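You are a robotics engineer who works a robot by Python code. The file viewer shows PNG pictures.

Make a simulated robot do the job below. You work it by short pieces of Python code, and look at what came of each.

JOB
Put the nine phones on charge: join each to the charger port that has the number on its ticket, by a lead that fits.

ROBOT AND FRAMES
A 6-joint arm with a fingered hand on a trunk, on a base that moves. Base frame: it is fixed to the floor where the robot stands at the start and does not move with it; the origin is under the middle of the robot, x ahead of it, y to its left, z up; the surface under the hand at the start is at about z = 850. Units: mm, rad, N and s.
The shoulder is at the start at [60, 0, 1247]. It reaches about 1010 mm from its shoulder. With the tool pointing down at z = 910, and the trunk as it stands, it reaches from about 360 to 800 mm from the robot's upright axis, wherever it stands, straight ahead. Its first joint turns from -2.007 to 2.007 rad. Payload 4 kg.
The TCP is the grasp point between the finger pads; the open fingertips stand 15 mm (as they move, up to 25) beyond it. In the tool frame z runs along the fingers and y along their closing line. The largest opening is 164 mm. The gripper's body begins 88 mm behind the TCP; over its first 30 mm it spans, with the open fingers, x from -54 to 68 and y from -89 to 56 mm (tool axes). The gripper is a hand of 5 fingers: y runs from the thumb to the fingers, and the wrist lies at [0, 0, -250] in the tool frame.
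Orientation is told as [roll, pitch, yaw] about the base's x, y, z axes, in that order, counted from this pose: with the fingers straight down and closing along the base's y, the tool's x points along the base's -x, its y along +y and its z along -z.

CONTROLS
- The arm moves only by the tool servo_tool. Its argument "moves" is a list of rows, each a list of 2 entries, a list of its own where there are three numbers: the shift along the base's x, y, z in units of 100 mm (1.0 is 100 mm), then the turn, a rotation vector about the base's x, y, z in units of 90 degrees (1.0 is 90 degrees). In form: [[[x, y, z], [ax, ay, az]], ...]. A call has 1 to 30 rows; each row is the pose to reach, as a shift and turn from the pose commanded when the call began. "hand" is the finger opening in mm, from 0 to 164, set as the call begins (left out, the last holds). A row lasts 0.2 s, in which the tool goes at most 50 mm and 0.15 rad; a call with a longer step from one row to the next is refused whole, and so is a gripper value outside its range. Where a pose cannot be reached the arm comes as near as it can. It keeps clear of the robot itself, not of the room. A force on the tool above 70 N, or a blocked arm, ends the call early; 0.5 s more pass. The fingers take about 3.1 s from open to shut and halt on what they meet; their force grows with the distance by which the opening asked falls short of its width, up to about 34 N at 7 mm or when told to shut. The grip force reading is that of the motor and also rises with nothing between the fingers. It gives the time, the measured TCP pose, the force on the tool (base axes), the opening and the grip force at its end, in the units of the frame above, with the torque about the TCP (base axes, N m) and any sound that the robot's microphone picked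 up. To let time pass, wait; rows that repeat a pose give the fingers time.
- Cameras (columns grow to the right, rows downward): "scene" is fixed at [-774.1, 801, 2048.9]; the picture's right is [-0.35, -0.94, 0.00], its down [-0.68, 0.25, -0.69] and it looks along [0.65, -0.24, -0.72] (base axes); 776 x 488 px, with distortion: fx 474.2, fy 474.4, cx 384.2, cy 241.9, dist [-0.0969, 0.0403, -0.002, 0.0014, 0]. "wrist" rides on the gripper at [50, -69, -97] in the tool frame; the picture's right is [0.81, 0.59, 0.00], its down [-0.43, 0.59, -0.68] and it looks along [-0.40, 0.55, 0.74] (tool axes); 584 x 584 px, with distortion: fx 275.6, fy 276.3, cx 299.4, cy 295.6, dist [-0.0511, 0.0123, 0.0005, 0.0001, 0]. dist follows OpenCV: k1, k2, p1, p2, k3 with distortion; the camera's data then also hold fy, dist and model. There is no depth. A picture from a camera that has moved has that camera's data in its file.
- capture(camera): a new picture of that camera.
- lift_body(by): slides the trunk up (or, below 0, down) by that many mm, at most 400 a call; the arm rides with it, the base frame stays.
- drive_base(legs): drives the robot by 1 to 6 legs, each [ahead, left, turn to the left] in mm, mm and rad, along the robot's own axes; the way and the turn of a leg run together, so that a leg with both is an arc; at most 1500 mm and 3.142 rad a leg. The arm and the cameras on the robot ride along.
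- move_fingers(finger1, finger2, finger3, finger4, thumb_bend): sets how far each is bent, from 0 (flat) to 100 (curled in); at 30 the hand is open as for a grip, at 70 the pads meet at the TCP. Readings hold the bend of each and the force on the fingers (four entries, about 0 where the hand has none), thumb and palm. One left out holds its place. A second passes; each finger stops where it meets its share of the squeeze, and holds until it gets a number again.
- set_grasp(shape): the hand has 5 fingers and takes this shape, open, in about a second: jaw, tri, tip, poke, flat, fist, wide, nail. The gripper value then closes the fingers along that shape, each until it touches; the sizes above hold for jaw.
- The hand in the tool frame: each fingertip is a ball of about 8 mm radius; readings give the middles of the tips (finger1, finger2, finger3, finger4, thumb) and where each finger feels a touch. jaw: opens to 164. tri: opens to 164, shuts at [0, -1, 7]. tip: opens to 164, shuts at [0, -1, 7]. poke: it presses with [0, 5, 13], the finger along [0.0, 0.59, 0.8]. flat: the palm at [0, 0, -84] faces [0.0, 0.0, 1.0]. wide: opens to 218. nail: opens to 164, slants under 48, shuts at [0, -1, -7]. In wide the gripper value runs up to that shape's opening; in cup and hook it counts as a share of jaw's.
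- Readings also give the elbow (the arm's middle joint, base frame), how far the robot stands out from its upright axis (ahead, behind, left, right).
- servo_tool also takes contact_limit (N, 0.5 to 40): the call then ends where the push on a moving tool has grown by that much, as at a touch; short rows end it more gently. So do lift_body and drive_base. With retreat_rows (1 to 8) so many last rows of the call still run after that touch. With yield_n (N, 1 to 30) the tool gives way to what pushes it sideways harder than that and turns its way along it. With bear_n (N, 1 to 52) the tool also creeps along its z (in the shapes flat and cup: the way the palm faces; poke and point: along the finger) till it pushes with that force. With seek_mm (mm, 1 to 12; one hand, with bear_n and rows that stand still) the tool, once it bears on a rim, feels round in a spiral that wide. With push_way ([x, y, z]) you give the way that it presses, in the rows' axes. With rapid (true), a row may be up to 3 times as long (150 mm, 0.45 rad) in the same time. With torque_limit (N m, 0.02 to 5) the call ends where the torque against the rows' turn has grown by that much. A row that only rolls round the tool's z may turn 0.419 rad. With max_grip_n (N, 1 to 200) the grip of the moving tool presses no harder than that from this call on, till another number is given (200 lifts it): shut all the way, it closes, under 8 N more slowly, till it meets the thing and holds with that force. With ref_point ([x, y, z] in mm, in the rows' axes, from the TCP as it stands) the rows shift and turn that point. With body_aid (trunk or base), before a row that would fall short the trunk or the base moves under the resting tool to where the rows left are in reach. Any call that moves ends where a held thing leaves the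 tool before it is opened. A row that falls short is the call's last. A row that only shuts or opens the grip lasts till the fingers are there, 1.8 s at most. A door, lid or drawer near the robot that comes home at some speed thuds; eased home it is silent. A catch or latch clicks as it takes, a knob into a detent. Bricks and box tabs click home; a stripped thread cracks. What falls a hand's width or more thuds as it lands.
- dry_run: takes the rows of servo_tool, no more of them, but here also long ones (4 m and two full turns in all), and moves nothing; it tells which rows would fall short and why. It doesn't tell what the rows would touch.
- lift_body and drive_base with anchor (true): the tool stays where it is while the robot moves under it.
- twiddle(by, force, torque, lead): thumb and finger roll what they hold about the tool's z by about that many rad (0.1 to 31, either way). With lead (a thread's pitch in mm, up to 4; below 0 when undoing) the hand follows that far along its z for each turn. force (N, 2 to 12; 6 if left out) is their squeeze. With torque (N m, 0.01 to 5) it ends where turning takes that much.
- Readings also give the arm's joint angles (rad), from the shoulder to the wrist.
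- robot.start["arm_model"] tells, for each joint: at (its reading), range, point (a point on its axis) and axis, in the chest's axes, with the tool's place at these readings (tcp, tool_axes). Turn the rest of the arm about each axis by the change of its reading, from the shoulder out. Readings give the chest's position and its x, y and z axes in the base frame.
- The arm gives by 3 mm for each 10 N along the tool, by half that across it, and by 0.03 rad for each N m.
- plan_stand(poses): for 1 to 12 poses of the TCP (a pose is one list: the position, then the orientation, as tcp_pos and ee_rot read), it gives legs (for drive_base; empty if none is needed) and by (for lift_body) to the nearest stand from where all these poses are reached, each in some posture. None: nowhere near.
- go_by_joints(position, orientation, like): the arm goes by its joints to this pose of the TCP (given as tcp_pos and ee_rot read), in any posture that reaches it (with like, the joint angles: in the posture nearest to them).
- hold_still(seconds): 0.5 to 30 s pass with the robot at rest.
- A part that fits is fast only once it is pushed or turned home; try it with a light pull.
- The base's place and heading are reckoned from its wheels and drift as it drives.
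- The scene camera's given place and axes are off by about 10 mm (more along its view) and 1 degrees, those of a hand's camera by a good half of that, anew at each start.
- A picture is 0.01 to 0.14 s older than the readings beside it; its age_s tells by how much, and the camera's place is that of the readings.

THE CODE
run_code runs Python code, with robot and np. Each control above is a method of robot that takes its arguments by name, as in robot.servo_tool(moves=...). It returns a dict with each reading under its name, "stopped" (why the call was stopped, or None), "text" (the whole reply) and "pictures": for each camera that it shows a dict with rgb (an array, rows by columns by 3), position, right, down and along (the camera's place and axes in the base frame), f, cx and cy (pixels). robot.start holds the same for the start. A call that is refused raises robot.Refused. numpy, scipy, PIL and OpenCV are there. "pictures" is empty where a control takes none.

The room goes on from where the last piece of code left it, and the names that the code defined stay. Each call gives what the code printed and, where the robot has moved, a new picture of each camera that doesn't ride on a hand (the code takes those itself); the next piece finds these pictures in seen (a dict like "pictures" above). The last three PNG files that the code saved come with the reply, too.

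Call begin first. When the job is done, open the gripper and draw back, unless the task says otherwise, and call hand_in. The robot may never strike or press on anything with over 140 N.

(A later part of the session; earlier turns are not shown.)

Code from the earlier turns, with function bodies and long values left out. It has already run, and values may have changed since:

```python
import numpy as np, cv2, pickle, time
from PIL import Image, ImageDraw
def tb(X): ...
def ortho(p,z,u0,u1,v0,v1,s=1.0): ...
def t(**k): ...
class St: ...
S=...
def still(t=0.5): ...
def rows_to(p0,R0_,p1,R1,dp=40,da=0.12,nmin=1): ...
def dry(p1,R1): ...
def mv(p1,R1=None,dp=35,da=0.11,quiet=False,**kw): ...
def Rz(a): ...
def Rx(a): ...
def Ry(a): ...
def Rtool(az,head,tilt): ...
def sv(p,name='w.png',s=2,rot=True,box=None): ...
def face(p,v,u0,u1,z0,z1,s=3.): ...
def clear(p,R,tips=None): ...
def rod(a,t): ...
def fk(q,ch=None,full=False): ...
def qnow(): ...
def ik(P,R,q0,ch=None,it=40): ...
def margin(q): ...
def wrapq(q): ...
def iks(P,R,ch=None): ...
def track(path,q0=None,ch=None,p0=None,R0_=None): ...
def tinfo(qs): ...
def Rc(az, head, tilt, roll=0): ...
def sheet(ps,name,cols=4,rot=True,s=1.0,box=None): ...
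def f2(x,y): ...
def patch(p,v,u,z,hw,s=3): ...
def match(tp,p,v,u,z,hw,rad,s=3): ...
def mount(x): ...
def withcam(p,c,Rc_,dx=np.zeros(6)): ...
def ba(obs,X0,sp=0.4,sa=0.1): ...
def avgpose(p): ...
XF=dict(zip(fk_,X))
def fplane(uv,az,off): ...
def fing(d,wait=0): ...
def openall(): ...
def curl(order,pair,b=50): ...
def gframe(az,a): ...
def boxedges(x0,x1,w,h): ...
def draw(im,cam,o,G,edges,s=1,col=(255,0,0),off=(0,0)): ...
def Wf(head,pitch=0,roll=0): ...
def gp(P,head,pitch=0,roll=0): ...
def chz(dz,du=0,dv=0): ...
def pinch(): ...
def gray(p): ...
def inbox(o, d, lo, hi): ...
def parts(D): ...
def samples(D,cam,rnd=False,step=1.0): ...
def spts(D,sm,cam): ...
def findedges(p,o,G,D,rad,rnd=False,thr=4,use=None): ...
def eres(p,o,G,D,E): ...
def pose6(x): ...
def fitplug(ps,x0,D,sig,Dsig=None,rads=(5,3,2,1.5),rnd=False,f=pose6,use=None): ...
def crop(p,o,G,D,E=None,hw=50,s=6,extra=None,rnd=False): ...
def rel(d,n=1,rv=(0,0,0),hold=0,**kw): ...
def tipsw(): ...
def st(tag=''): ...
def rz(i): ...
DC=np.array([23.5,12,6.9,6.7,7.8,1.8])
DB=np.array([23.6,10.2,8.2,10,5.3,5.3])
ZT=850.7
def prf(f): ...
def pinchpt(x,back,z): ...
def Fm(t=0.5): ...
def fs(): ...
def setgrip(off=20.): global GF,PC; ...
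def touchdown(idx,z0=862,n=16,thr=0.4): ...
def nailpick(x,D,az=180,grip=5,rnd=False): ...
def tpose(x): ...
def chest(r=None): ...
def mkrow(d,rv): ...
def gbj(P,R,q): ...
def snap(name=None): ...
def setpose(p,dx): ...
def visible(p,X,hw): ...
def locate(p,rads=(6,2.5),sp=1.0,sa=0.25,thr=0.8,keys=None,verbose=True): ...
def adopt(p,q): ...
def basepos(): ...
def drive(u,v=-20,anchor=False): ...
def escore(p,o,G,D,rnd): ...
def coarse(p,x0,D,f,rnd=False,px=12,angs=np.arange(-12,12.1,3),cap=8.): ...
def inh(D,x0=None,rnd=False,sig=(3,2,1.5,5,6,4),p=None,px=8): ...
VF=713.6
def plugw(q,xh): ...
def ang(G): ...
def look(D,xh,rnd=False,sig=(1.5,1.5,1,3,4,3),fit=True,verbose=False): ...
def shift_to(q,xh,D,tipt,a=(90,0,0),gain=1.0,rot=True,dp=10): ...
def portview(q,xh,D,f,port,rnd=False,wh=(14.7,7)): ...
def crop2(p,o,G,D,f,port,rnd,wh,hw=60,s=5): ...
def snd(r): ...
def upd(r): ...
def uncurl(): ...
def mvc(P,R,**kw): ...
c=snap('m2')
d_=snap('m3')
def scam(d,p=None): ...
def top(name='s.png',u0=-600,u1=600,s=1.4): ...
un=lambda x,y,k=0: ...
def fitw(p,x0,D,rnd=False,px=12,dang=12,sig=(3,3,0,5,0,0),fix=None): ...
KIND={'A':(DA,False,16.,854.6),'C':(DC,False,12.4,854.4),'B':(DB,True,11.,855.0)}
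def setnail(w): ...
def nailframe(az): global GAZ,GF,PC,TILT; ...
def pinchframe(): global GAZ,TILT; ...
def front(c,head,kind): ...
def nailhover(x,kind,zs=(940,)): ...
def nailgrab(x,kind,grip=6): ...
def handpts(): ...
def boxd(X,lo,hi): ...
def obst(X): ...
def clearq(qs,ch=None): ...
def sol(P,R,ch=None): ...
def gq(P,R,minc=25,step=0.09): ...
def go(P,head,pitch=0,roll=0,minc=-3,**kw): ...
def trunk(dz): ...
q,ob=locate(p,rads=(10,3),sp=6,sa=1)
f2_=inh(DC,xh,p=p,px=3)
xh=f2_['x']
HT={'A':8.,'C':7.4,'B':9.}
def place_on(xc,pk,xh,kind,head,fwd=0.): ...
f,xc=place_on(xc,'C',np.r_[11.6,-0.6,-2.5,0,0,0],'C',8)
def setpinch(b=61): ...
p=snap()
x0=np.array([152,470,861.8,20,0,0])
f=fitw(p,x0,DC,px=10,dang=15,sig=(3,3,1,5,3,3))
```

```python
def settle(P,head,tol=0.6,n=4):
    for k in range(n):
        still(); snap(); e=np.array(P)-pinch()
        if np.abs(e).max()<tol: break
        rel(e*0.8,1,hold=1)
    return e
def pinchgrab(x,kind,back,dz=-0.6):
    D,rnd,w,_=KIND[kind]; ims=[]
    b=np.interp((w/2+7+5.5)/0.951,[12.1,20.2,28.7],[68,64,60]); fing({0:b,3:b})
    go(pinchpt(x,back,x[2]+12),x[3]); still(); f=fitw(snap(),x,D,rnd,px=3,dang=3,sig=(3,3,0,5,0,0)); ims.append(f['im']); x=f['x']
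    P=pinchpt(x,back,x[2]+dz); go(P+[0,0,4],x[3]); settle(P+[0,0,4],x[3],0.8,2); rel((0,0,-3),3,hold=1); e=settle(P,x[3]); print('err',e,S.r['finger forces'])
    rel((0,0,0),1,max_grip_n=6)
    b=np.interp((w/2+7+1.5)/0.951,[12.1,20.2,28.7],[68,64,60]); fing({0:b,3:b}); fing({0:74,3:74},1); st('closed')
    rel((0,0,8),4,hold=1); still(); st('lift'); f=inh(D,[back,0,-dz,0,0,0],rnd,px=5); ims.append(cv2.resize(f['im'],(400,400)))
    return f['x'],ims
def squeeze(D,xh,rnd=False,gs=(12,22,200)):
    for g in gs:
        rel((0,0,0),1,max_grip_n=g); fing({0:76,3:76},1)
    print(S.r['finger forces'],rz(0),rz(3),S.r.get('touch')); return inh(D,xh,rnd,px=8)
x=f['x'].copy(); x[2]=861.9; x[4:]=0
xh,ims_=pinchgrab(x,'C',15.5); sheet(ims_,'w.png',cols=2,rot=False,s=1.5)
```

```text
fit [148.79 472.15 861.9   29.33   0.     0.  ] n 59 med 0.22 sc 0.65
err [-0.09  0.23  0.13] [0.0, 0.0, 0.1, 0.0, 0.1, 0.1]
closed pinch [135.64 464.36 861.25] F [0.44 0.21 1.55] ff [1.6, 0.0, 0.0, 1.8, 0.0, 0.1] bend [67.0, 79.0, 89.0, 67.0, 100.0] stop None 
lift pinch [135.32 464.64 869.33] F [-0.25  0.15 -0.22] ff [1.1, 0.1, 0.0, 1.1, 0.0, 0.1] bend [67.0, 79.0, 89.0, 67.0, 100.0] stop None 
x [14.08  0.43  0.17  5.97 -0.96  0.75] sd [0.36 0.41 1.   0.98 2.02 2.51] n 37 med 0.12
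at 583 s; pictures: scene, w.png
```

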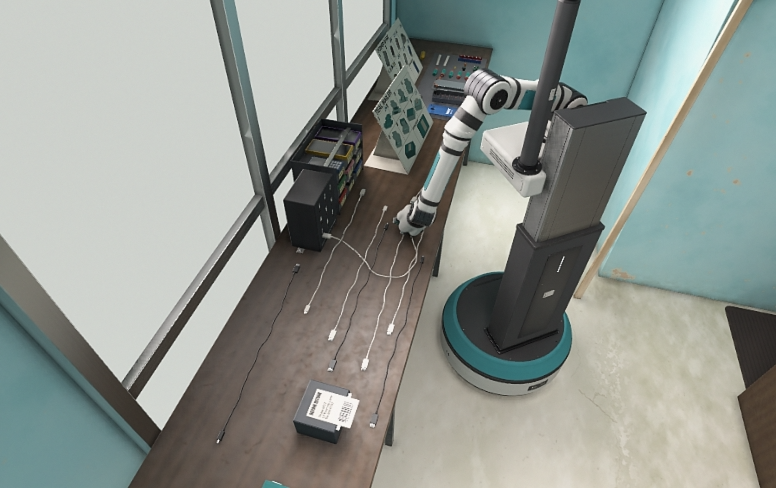

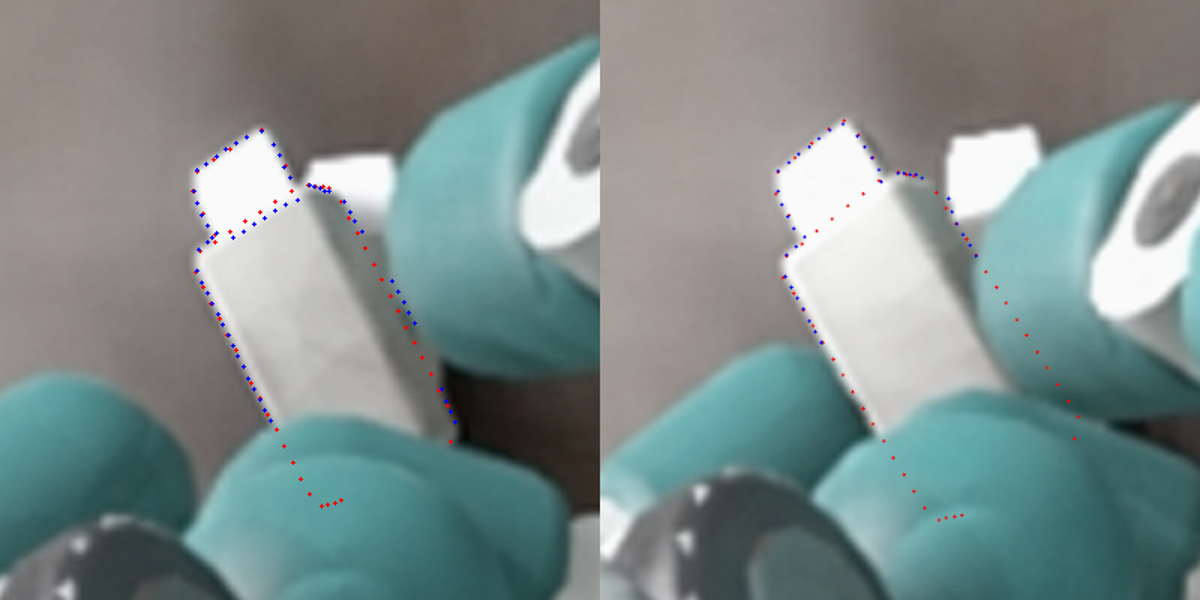

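```python
f=squeeze(DC,xh); xh=f['x']; sheet([f['im']],'w.png',cols=1,rot=False,s=1.3)
```

```text
[10.3, 0.1, 0.0, 10.3, 0.0, 0.1] [10.68  2.73  6.  ] [10.65 -3.46  6.  ] [[6.8, 0.0, 5.2], None, None, [-5.9, -1.6, 6.4], None]
x [10.34 -0.65 -0.06  1.52  5.71  0.57] sd [0.33 0.43 1.04 1.07 1.93 3.  ] n 39 med 0.17
at 591 s; pictures: scene, w.png
```

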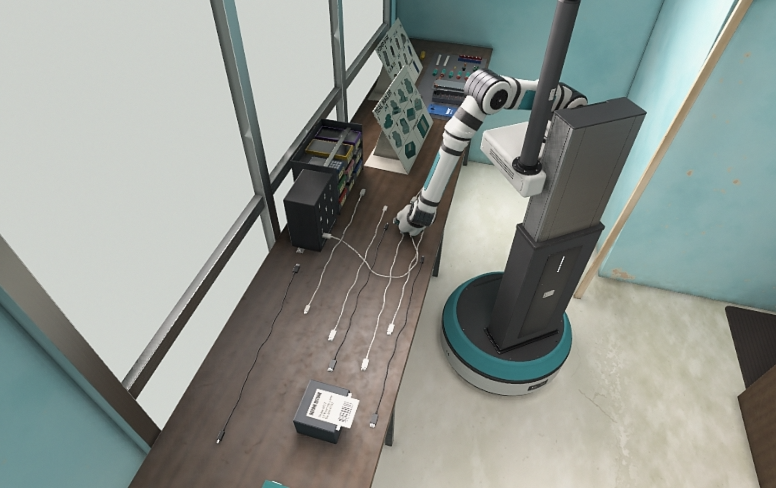

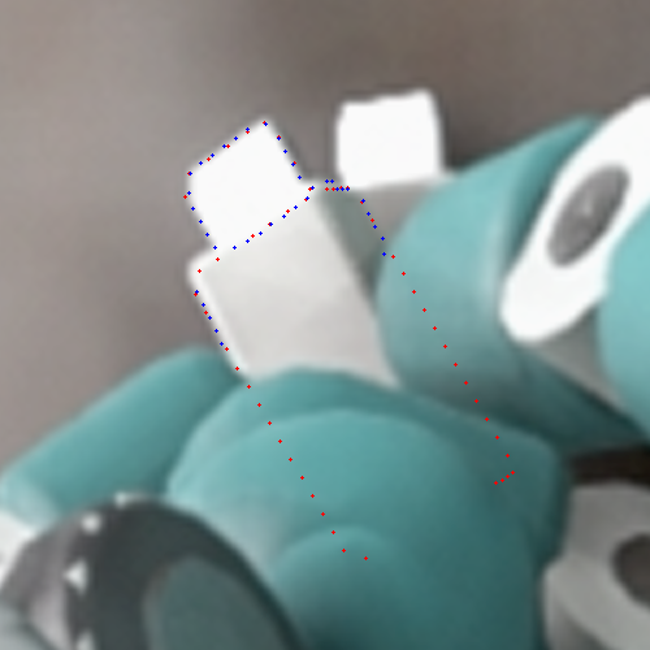

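```python
PWH={'A':(14.7,7),'C':(11,5),'B':(8,8)}
def align(key,kind,xh,gap=3.5,n=5,pitch=0):
    D,rnd=KIND[kind][:2]; port=XF[key].copy()
    q,xh,tip,G,f=look(D,xh,rnd,verbose=True)
    shift_to(q,xh,D,[port[0],VF-12,port[2]],a=(90,pitch,0))
    tgt=np.array([port[0],VF-gap,port[2]])
    for k in range(n):
        q,xh,tip,G,f=look(D,xh,rnd)
        if np.abs(tip-tgt)[[0,2]].max()<0.45 and abs(tip[1]-tgt[1])<1.5: break
        if k<n-1: shift_to(q,xh,D,tgt,a=(90,pitch,0),gain=0.85 if k else 1,rot=np.abs(ang(G)-[90,pitch,0])[:2 if rnd else 3].max()>2)
    return q,xh,crop2(q,*plugw(q,xh),D,f,port,rnd,PWH[kind])
def reloc():
    still(); p=snap(); q,ob=locate(p,rads=(10,3),sp=6,sa=0.6)
    if len(ob)>=2: adopt(p,q)
    return q
go((140,490,920),35); drive(400,anchor=True); trunk(100); go((173,620,930),90); q=reloc(); go((173,665,904),90); q=reloc()
f=inh(DC,xh,px=4); xh=f['x']; sv(q,'w2.png',1.5,False)
q,xh,im=align('F7','C',xh); sheet([im],'w.png',cols=1,rot=False,s=1.3)
```

```text
base (array([401.35, -23.45,   0.  ]), np.float64(0.0010006425056988586)) None
loc ['P6', 'D7', 'D8', 'P9', 'D9', 'F3', 'F7', 'T7'] d [-5.44  2.16 -0.1 ] [-0.16 -0.11  0.54] res 1.0
frame corr [-1.25  1.85  0.  ] 0.59
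loc ['P8', 'D8', 'P9', 'D9', 'F3', 'T3', 'F7', 'T7'] d [-0.08  0.15 -0.42] [-0.12 -0.15  0.08] res 0.6
frame corr [-0.44  1.77  0.  ] 0.67
x [11.39 -0.23 -1.17  2.04 -1.24  0.95] sd [0.34 0.45 1.07 1.03 1.8  2.74] n 38 med 0.12
loc ['P8', 'D8', 'P9', 'D9', 'F3', 'T3', 'F7', 'T7'] d [-0.    0.   -0.49] [-0.1  -0.12  0.01] res 0.6
tip [171.55 683.18 901.95] ang [93.24 -3.83  0.93] xh [11.34 -0.05 -1.54  3.04 -3.49  0.85] nf 8 n (40, 0.19) F [-0.03 -0.04 -0.13] ff 10.3 10.3
tip [173.62 701.98 903.49] ang [88.82  1.58  0.12] xh [11.5  -0.01 -1.64  2.21 -2.16  1.2 ] nf 10 n (39, 0.14) F [-0.1  -0.44 -0.21] ff 10.3 10.3
tip [174.12 710.76 903.4 ] ang [87.57  0.79  0.19] xh [11.46 -0.22 -1.57  0.98 -3.02  1.15] nf 7 n (42, 0.12) F [-0.28  0.12  0.07] ff 10.2 10.3
tip [173.12 710.5  903.29] ang [90.05 -0.36 -0.57] xh [11.48 -0.06 -1.79  1.29 -3.21  0.69] nf 10 n (42, 0.1) F [ 0.16 -0.07 -0.27] ff 10.3 10.4
at 604 s; pictures: scene, w2.png, w.png
```

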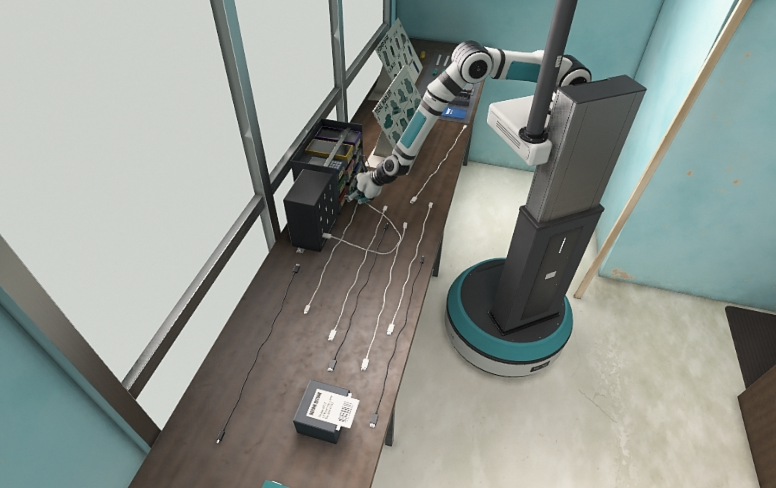

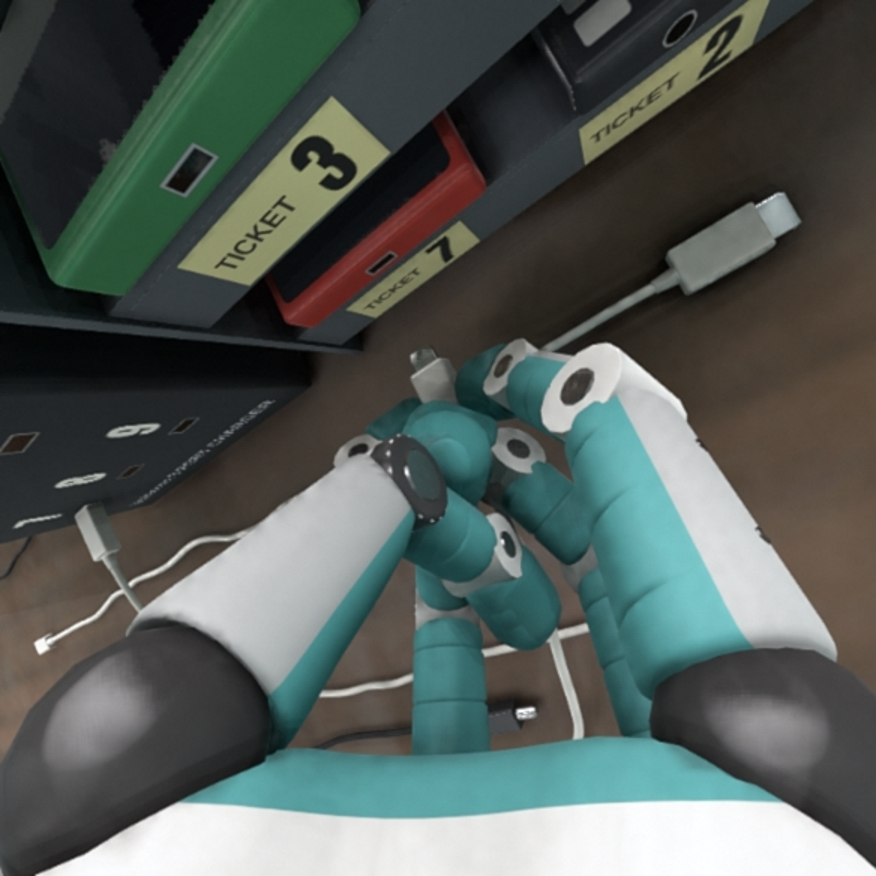

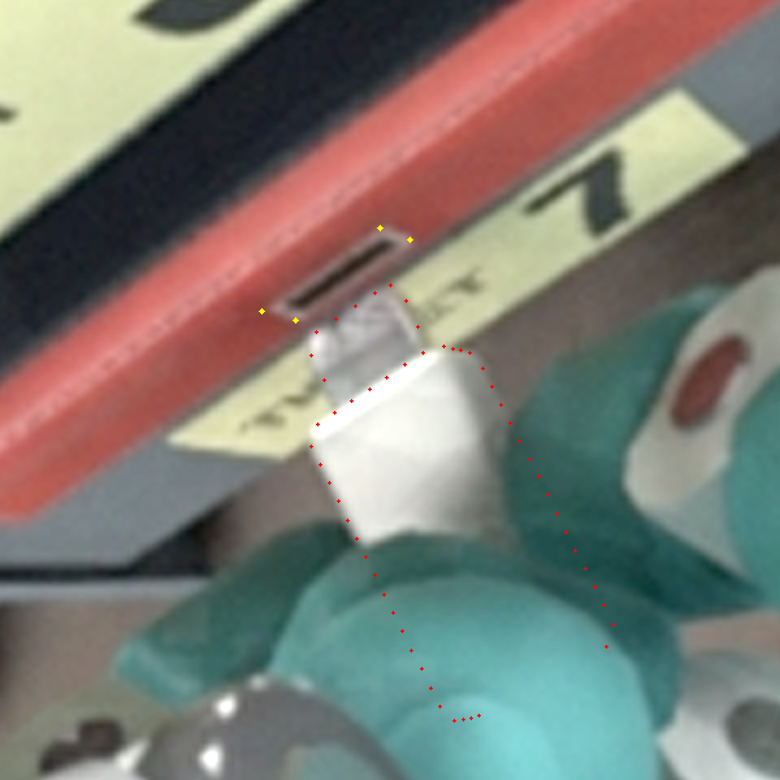

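```python
S.snap=False
def snd(r):
    s=[l for l in r['text'].split('\n') if l.startswith('heard')]
    if s: print('   SOUND',s); S.snap=S.snap or any('snap' in l or 'click' in l for l in s)
def look(D,xh,rnd=False,sig=(1.5,1.5,1,3,4,3),fit=True,verbose=False):
    still(); p=snap(); q,ob=locate(p,rads=(5,2),sp=2,sa=0.3,verbose=verbose)
    f=None
    if fit:
        o,G=plugw(q,xh); lim=(VF-1.0-tb(o)[1])/D[3]
        use=(lambda s: s[0]==0 or s[1][0]<lim) if lim<1.15 else None
        f=fitplug([q],xh,D,sig,f=tpose,rnd=rnd,rads=(2.5,2,1.5),use=use); xh=f['x']
    o,G=plugw(q,xh); tip=tb(o+G[:,0]*D[3]); ff=S.r['finger forces']
    print('tip',tip,'ang',ang(G).round(0),'xh',xh.round(1),'nf',len(ob),'n',f and f['n'],'F',tb(S.r['mean force']).round(1),'ff',ff[0],ff[3],max(ff[1],ff[2],ff[4],ff[5]))
    return q,xh,tip,G,f
def push(key,kind,xh,n=20,step=1.3,fmax=12):
    D,rnd=KIND[kind][:2]; port=XF[key]; outs=[]; S.snap=False; S.log=[]
    for k in range(n):
        rel((0,step,0),2,hold=1)
        q,xh,tip,G,f=look(D,xh,rnd); outs.append(crop2(q,*plugw(q,xh),D,f,port,rnd,PWH[kind],hw=45,s=5)); F=-tb(S.r['mean force'])[1]; S.log.append((tip,F))
        ff=S.r['finger forces']
        if S.snap or F>fmax or max(ff[1],ff[2],ff[4],ff[5])>1.5 or min(ff[0],ff[3])<3: break
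        if F>4.5 and tip[1]<VF+0.9: print('on rim?'); break
    return xh,outs
xh,outs=push('F7','C',xh,n=9,fmax=6); sheet(outs[-8:],'w.png',cols=4,rot=False)
```

```text
tip [173.47 711.77 902.17] ang [89.  0. -0.] xh [11.5 -0.2 -1.8  0.6 -2.8  0.9] nf 7 n 41 F [ 0.   0.1 -0.3] ff 10.3 10.4 0.1
tip [173.36 712.91 902.8 ] ang [90. -0. -0.] xh [11.4 -0.1 -2.1  1.5 -3.2  1. ] nf 8 n 34 F [-0.  -0.6 -0.2] ff 10.4 10.4 0.1
tip [173.19 713.63 902.57] ang [90. -1. -0.] xh [11.2  0.  -2.3  1.7 -3.4  1.1] nf 9 n 31 F [-0.3 -1.2 -0. ] ff 10.5 10.4 0.1
tip [173.   714.33 901.89] ang [90. -1.  0.] xh [10.7  0.1 -2.5  1.7 -3.4  1.4] nf 8 n 32 F [-0.2 -2.7 -0.4] ff 10.7 10.6 0.1
tip [173.14 714.67 901.72] ang [90. -1.  0.] xh [10.3 -0.1 -2.7  1.4 -4.3  1.5] nf 7 n 30 F [ 0.  -3.  -0.5] ff 10.7 10.7 0.0
tip [173.13 714.93 901.4 ] ang [89. -2.  0.] xh [ 9.5 -0.3 -2.8  0.5 -4.7  1.6] nf 7 n 28 F [ 0.  -4.4 -0.3] ff 10.9 10.6 0.1
tip [173.2  715.11 901.25] ang [90. -1. -0.] xh [ 9.1  0.1 -2.8  1.3 -3.9  0.8] nf 7 n 29 F [-0.2 -5.1 -0.2] ff 10.9 11.1 0.1
tip [173.07 715.34 900.79] ang [89. -1. -1.] xh [ 8.4 -0.2 -2.9  0.4 -3.7  0.2] nf 7 n 27 F [-0.3 -6.5 -0.1] ff 11.1 11.0 0.0
at 614 s; pictures: scene, w.png
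```

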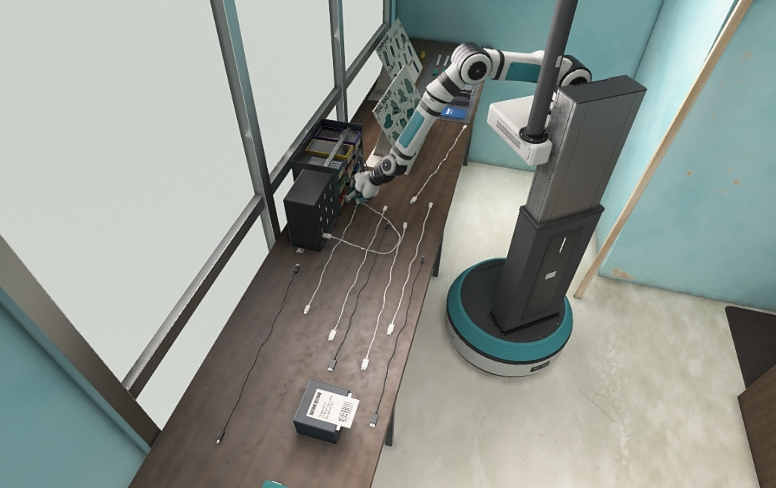

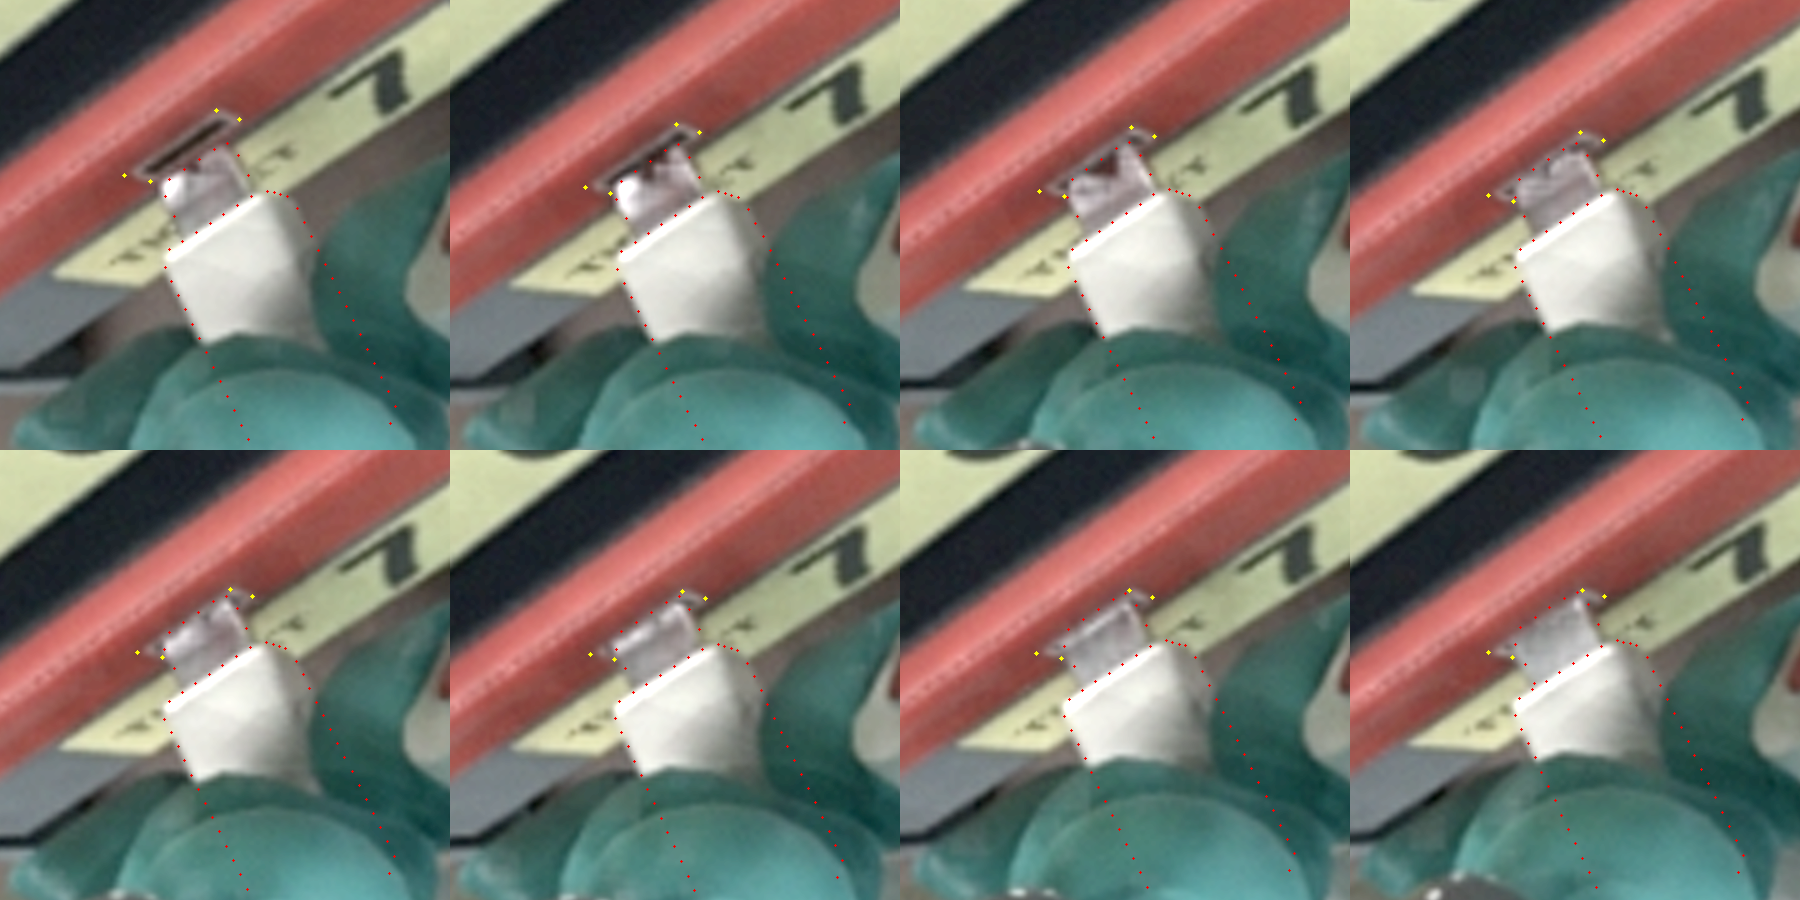

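```python
rel((0,0,0.8),1)
xh,outs=push('F7','C',xh,n=10,fmax=11.5); sheet(outs[-8:],'w.png',cols=4,rot=False); fs()
```

```text
tip [173.2  715.49 901.25] ang [91. -1. -1.] xh [ 7.8  0.1 -3.   1.9 -3.5  0.1] nf 7 n 26 F [-0.3 -7.  -0.9] ff 11.2 11.4 0.0
tip [173.18 716.16 901.4 ] ang [91. -1. -1.] xh [ 7.3  0.2 -3.2  2.4 -3.6  0.7] nf 6 n 25 F [-0.4 -7.6 -0.4] ff 11.3 11.6 0.2
tip [172.83 716.7  900.41] ang [89. -2.  1.] xh [ 6.7 -0.2 -3.5  0.5 -4.4  1.7] nf 5 n 21 F [-0.1 -8.4 -0.6] ff 11.8 11.6 0.1
tip [172.91 717.07 900.65] ang [90. -0. -0.] xh [ 6.1 -0.1 -3.5  1.3 -3.   1.2] nf 4 n 22 F [-0.3 -9.7 -0.4] ff 11.8 11.8 0.1
tip [173.16 717.05 901.36] ang [92.  0. -0.] xh [ 5.6  0.2 -3.5  2.7 -2.5  1. ] nf 5 n 15 F [ -0.4 -10.3   0.1] ff 11.7 12.3 0.1
tip [172.82 717.44 900.62] ang [92.  0. -1.] xh [ 4.8  0.1 -3.5  2.9 -2.5  0.8] nf 3 n 8 F [ -0.5 -11.   -0.3] ff 12.2 12.4 0.0
tip [172.9  716.92 900.71] ang [90.  1. -0.] xh [ 3.4 -0.2 -3.7  1.4 -1.2  0.9] nf 3 n 12 F [  0.1 -11.6  -0.6] ff 12.2 12.3 0.1
bend [70.0, 82.0, 91.0, 71.0, 100.0] ff [12.2, 0.0, 0.0, 12.3, 0.1, 0.0] 
 tips [[11.9, 5.3, 3.7], [-2.3, -7.9, -13.9], [7.7, -14.0, -30.7], [-10.9, 5.0, 4.1], [-0.2, 31.0, -48.6]] 
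 touch [[6.3, 5.2, 3.9], None, None, [-5.5, 4.8, 4.5], None]
at 623 s; pictures: scene, w.png
```

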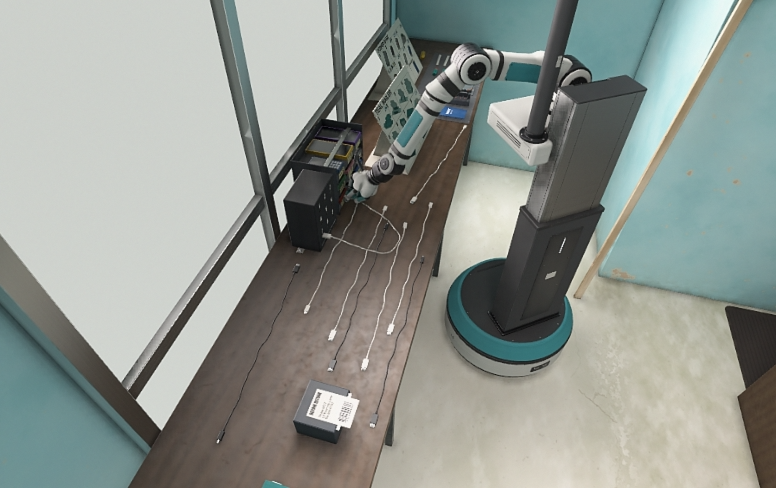

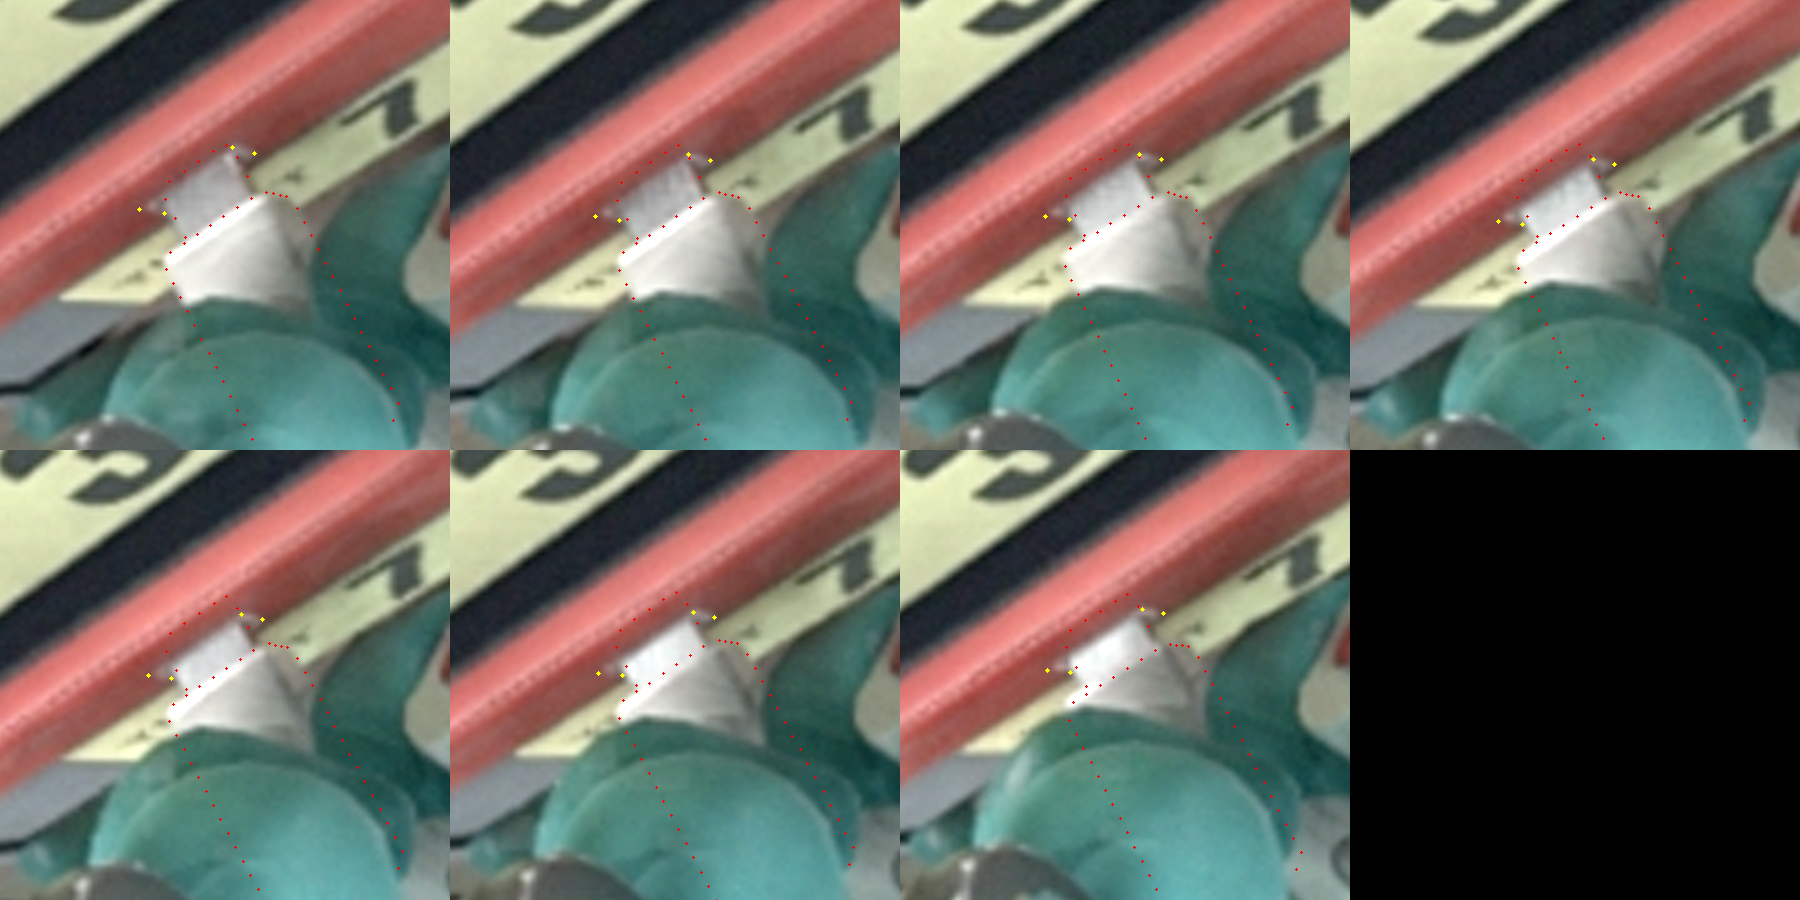

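```python
xh,outs=push('F7','C',xh,n=8,fmax=15); sheet(outs[-8:],'w.png',cols=4,rot=False); fs()
```

```text
tip [173.81 718.92 900.26] ang [91.  2. -0.] xh [ 3.2 -0.7 -3.8  1.9 -0.7  1.2] nf 3 n 14 F [-0.6 -8.9 -0.5] ff 11.4 12.2 0.1
   SOUND ['heard: snap']
tip [173.42 720.33 900.94] ang [91.  2. -1.] xh [ 3.2 -0.3 -3.8  2.3 -0.8  0.5] nf 3 n 16 F [-0.8 -9.1 -1.2] ff 11.5 12.2 0.1
bend [70.0, 82.0, 91.0, 71.0, 100.0] ff [11.5, 0.0, 0.0, 12.2, 0.1, 0.0] 
 tips [[10.6, 4.7, 5.5], [-2.3, -7.9, -13.9], [7.7, -14.0, -30.7], [-10.9, 5.0, 4.1], [-0.2, 30.7, -48.4]] 
 touch [[5.7, 3.3, 4.6], None, None, [-5.8, 4.6, 3.8], None]
at 626 s; pictures: scene, w.png
```

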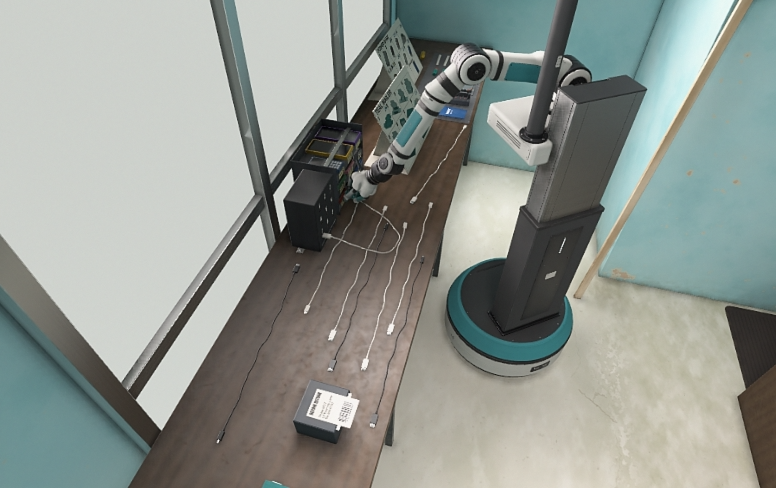

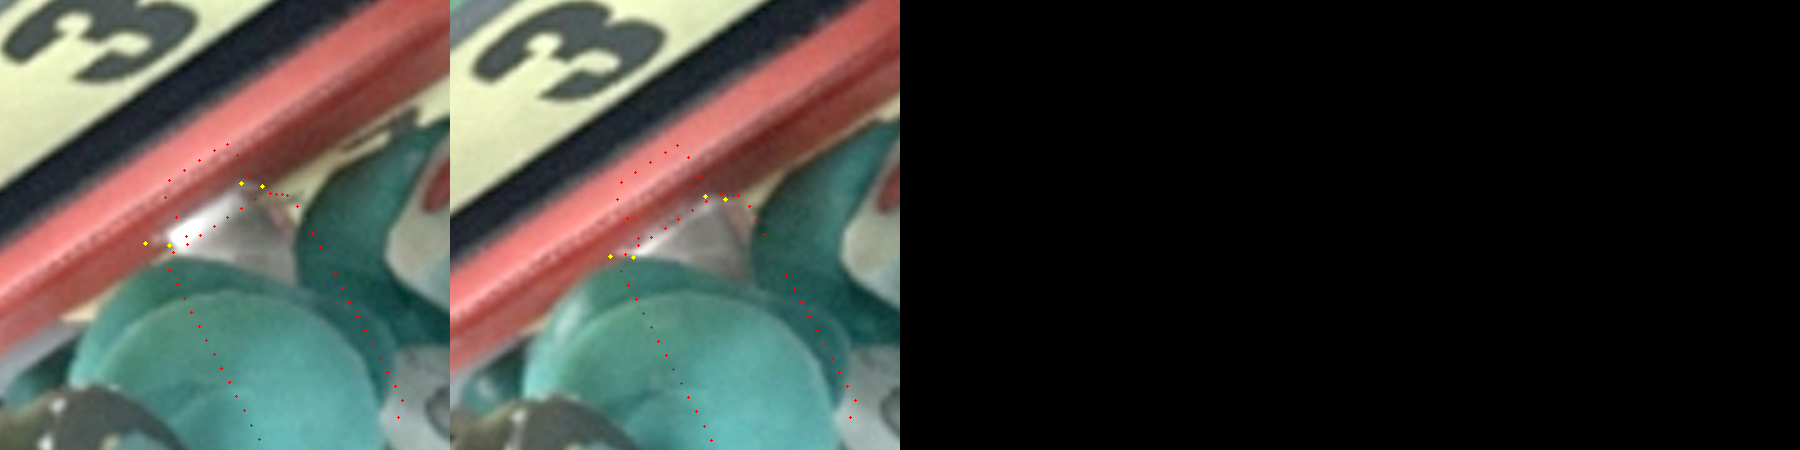

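```python
def finish(key,kind,seat=2):
    D,rnd,w,_=KIND[kind]; port=XF[key]
    for k in range(seat):
        rel((0,1.0,0),2,hold=1); F=Fm(); ff=S.r['finger forces']
        if F[1]<-11.5 or max(ff[1],ff[2],ff[4],ff[5])>1: break
    print('seat',F,ff)
    for k in range(14):
        rel((0,-2 if F[1]<-2 else -1.3,0),2,hold=1); F=Fm()
        if F[1]>1.2: break
    print('pull',F,S.r['finger forces']); rel((0,1.2,0),1,hold=1)
    b=np.interp((w/2+7+7)/0.951,[12.1,20.2,28.7],[68,64,60]); fing({0:b,3:b}); ff=S.r['finger forces']
    if max(ff)>0.5: print('still touching',ff)
    rel((0,-6,14),3,contact_limit=3); still(); p=snap(); S.used.add(key); q,ob=locate(p,verbose=False)
    f=fitplug([q],[port[0],VF-0.4,port[2],90,0,0],D,[1.5,2,0.3,4,3,3],rnd=rnd,use=lambda s:s[0]==0,rads=(3,2,1.5)); print(key,'seated',f['x'],'n',f['n'],'med %.2f'%f['med'])
    im=crop2(q,*pose6(f['x']),D,f,port,rnd,PWH[kind]); rel((0,-45,90),4)
    return im
im=finish('F7','C'); sheet([im],'w.png',cols=1,rot=False); top()
```

```text
seat [ -0.61 -10.56  -0.18] [11.8, 0.0, 0.0, 12.2, 0.0, 0.0]
pull [-0.07  2.02 -1.5 ] [10.8, 0.1, 0.0, 10.7, 0.0, 0.1]
still touching [0.1, 0.0, 0.0, 1.7, 0.0, 0.0]
F7 seated [173.87 713.53 903.42  91.32  -1.46  -0.7 ] n 43 med 0.06
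at 642 s; pictures: scene, w.png, s.png
```

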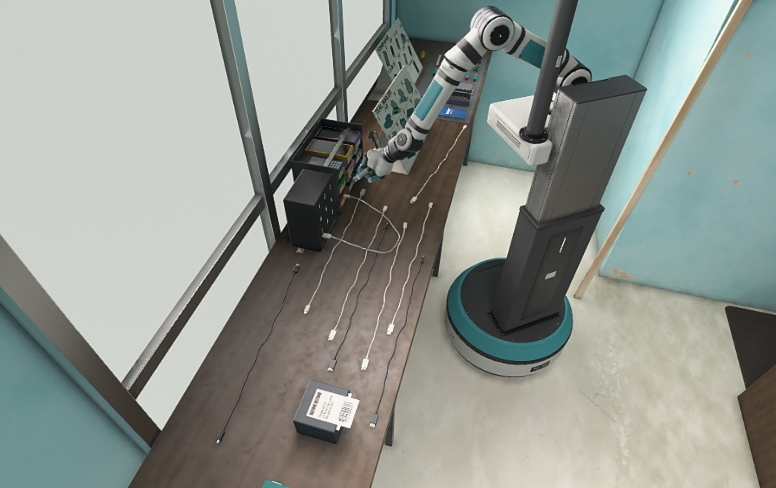

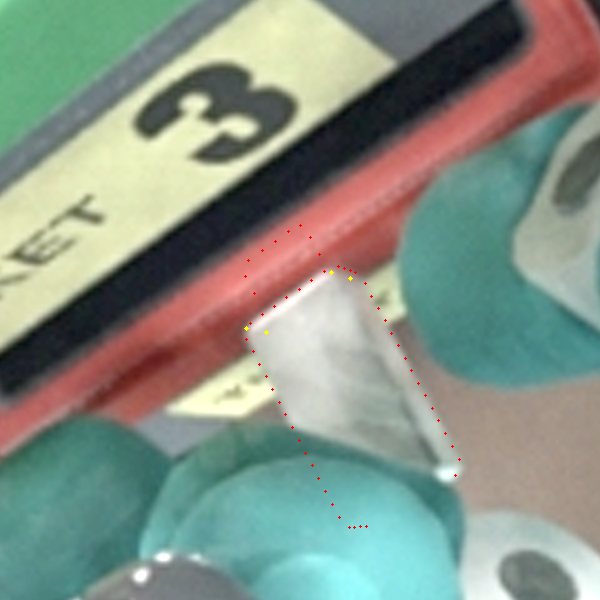

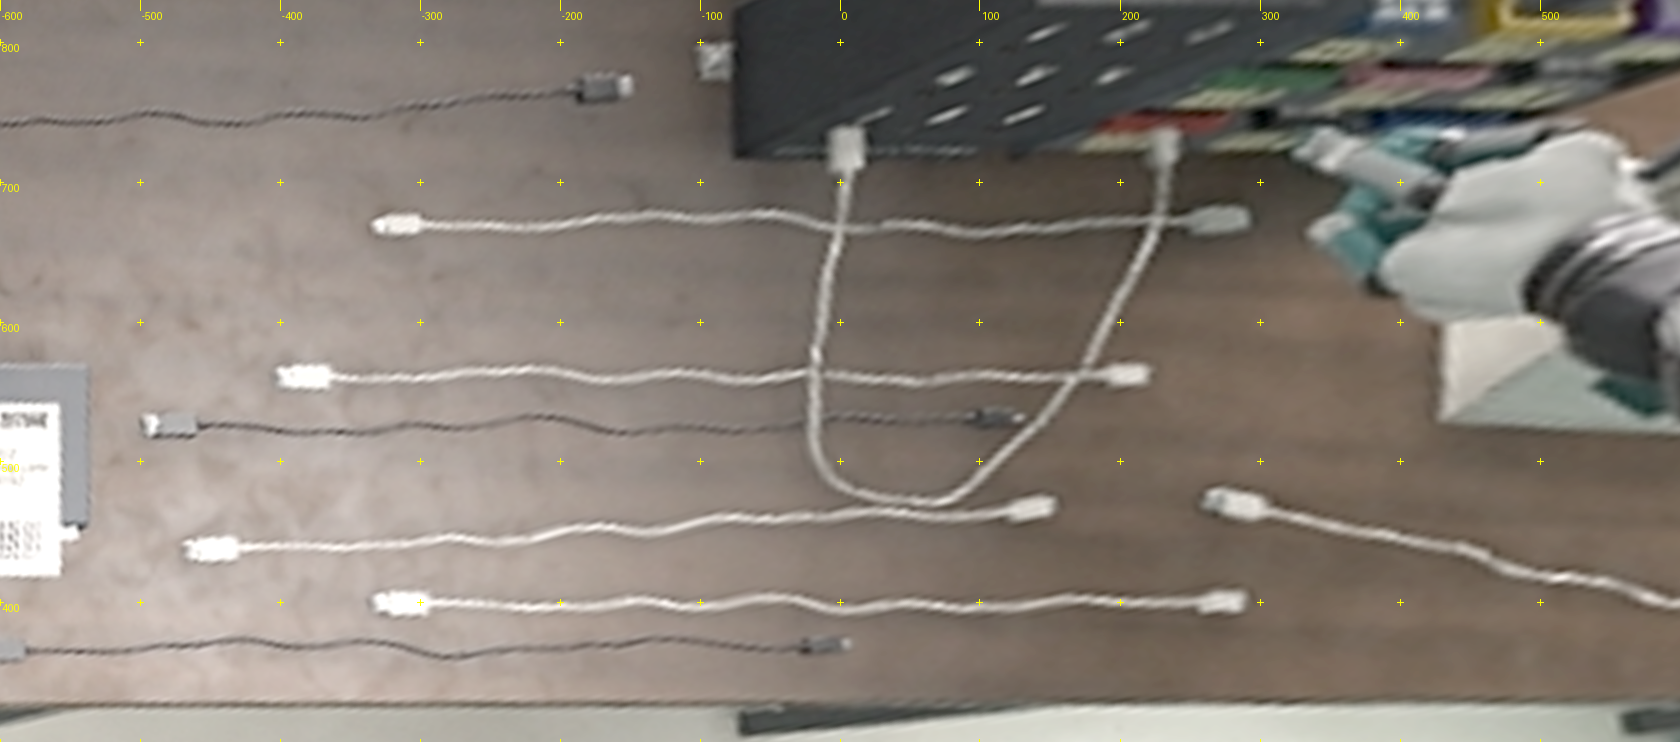

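```python
go((180,560,1050),60); go((200,480,1050),10); drive(150); q=reloc()
x=front((-18,369),0,'B'); go(pinchpt(x,17,1000),0); fing({0:58,3:58}); go(pinchpt(x,17,885),0); still(); a=snap(); f=fitw(a,x,DB,True); x=f['x']
go(pinchpt(x,17,885)+[0,25,0],0,0,-30); still(); b=snap()
go(pinchpt(x,17,890),0,0,0); go(pinchpt(x,17,880)+[0,-45,0],0,0,0); still(); c=snap()
go(pinchpt(x,17,872),0); still(); d_=snap()
sheet([crop(p,*pose6(x),DB,None,36,7,rnd=True) for p in (a,b,c,d_)],'w.png',cols=4,rot=False)
```

```text
base (array([145.32, -15.97,   0.  ]), np.float64(-0.004289066568554637)) None
loc ['P1', 'D1', 'P2', 'D2', 'D3', 'P4', 'D4', 'P5', 'D5', 'P6', 'D6', 'D7', 'P8', 'D8', 'P9', 'D9', 'T6', 'F3', 'T3', 'F9', 'T9', 'T2', 'T5'] d [0.33 0.67 0.44] [-0.17  0.1   0.2 ] res 1.4
frame corr [1.58 2.64 0.  ] 0.87
fit [ -5.12 368.56 855.     0.47   0.     0.  ] n 61 med 0.26 sc 0.62
Traceback (most recent call last):
  File "code70", line 4, in <module>
    go(pinchpt(x,17,885)+[0,25,0],0,0,-30); still(); b=snap()
    ~~^^^^^^^^^^^^^^^^^^^^^^^^^^^^^^^^^^^^
  File "code58", line 43, in go
    if ti=='no ik' or ti['margin']<0.03 or ti['step']>0.45: raise RuntimeError('path %s'%ti)
                                                            ^^^^^^^^^^^^^^^^^^^^^^^^^^^^^^^^
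RuntimeError: path {'margin': 0.01, 'step': 0.09, 'end': array([-1.63,  1.39,  1.17, -0.26,  1.4 , -0.92])}
at 653 s; pictures: scene
```

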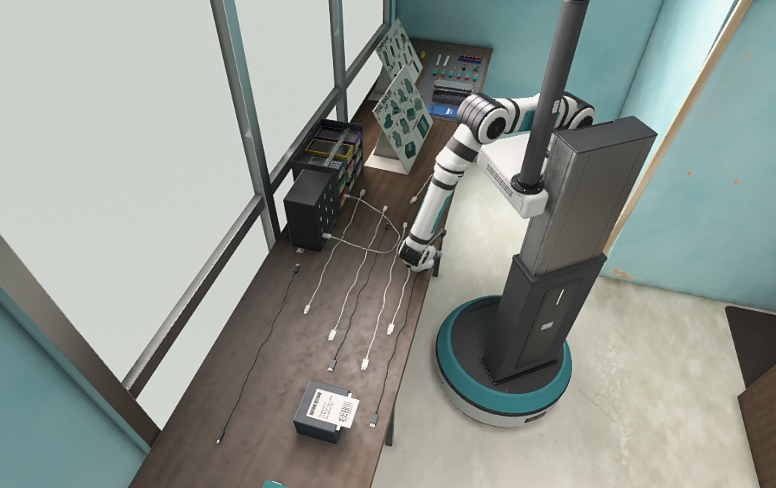

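```python
go(pinchpt(x,17,885)+[-15,0,0],0,0,35); still(); b=snap()
go(pinchpt(x,17,885)+[-15,-15,0],0,0,48); still(); c=snap()
go(pinchpt(x,17,885),0); go(pinchpt(x,17,872),0); still(); d_=snap()
sheet([crop(p,*pose6(x),DB,None,36,7,rnd=True) for p in (a,b,c,d_)],'w.png',cols=4,rot=False)
for p in (b,c): 
    print(tb(p['position']))
Image.fromarray(np.hstack([np.clip(face(p,x[1]-5,x[0]-35,x[0]+15,845,872,16)*1.5,0,255).astype(np.uint8) for p in (b,c)])).save('w2.png')
Image.fromarray(np.clip(ortho(d_,860,x[0]-35,x[0]+15,x[1]-15,x[1]+15,16)*1.5,0,255).astype(np.uint8)).save('w3.png')
```

```text
Traceback (most recent call last):
  File "code71", line 2, in <module>
    go(pinchpt(x,17,885)+[-15,0,0],0,0,35); still(); b=snap()
    ~~^^^^^^^^^^^^^^^^^^^^^^^^^^^^^^^^^^^^
  File "code58", line 43, in go
    if ti=='no ik' or ti['margin']<0.03 or ti['step']>0.45: raise RuntimeError('path %s'%ti)
                                                            ^^^^^^^^^^^^^^^^^^^^^^^^^^^^^^^^
RuntimeError: path {'margin': -0.03, 'step': 0.08, 'end': array([-1.98,  1.21,  1.72, -1.  ,  0.99,  0.6 ])}
at 653 s; pictures: none, as the robot has not moved
```

```python
go(pinchpt(x,17,872),0); still(); d_=snap()
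br=lambda im: np.clip((im/255.)**0.7*330,0,255).astype(np.uint8)
Image.fromarray(np.vstack([np.hstack([br(ortho(S.pics[k],860,82,132,518,542,14)) for k in ('c5','c11')]),np.hstack([br(face(S.pics[k],524.6,82,132,846,870,14)) for k in ('c5','s3')])])).save('w2.png')
Image.fromarray(br(ortho(d_,860,x[0]-35,x[0]+15,x[1]-15,x[1]+15,14))).save('w3.png')
print(tb(d_['position']),tb(S.pics['c5']['position']),tb(S.pics['c11']['position']),tb(S.pics['s3']['position']))
```

```text
[-41.06 321.68 988.36] [  -0.16  461.74 1025.56] [ 149.37  354.76 1130.55] [ 199.09  446.5  1062.29]
at 654 s; pictures: scene, w2.png, w3.png
```

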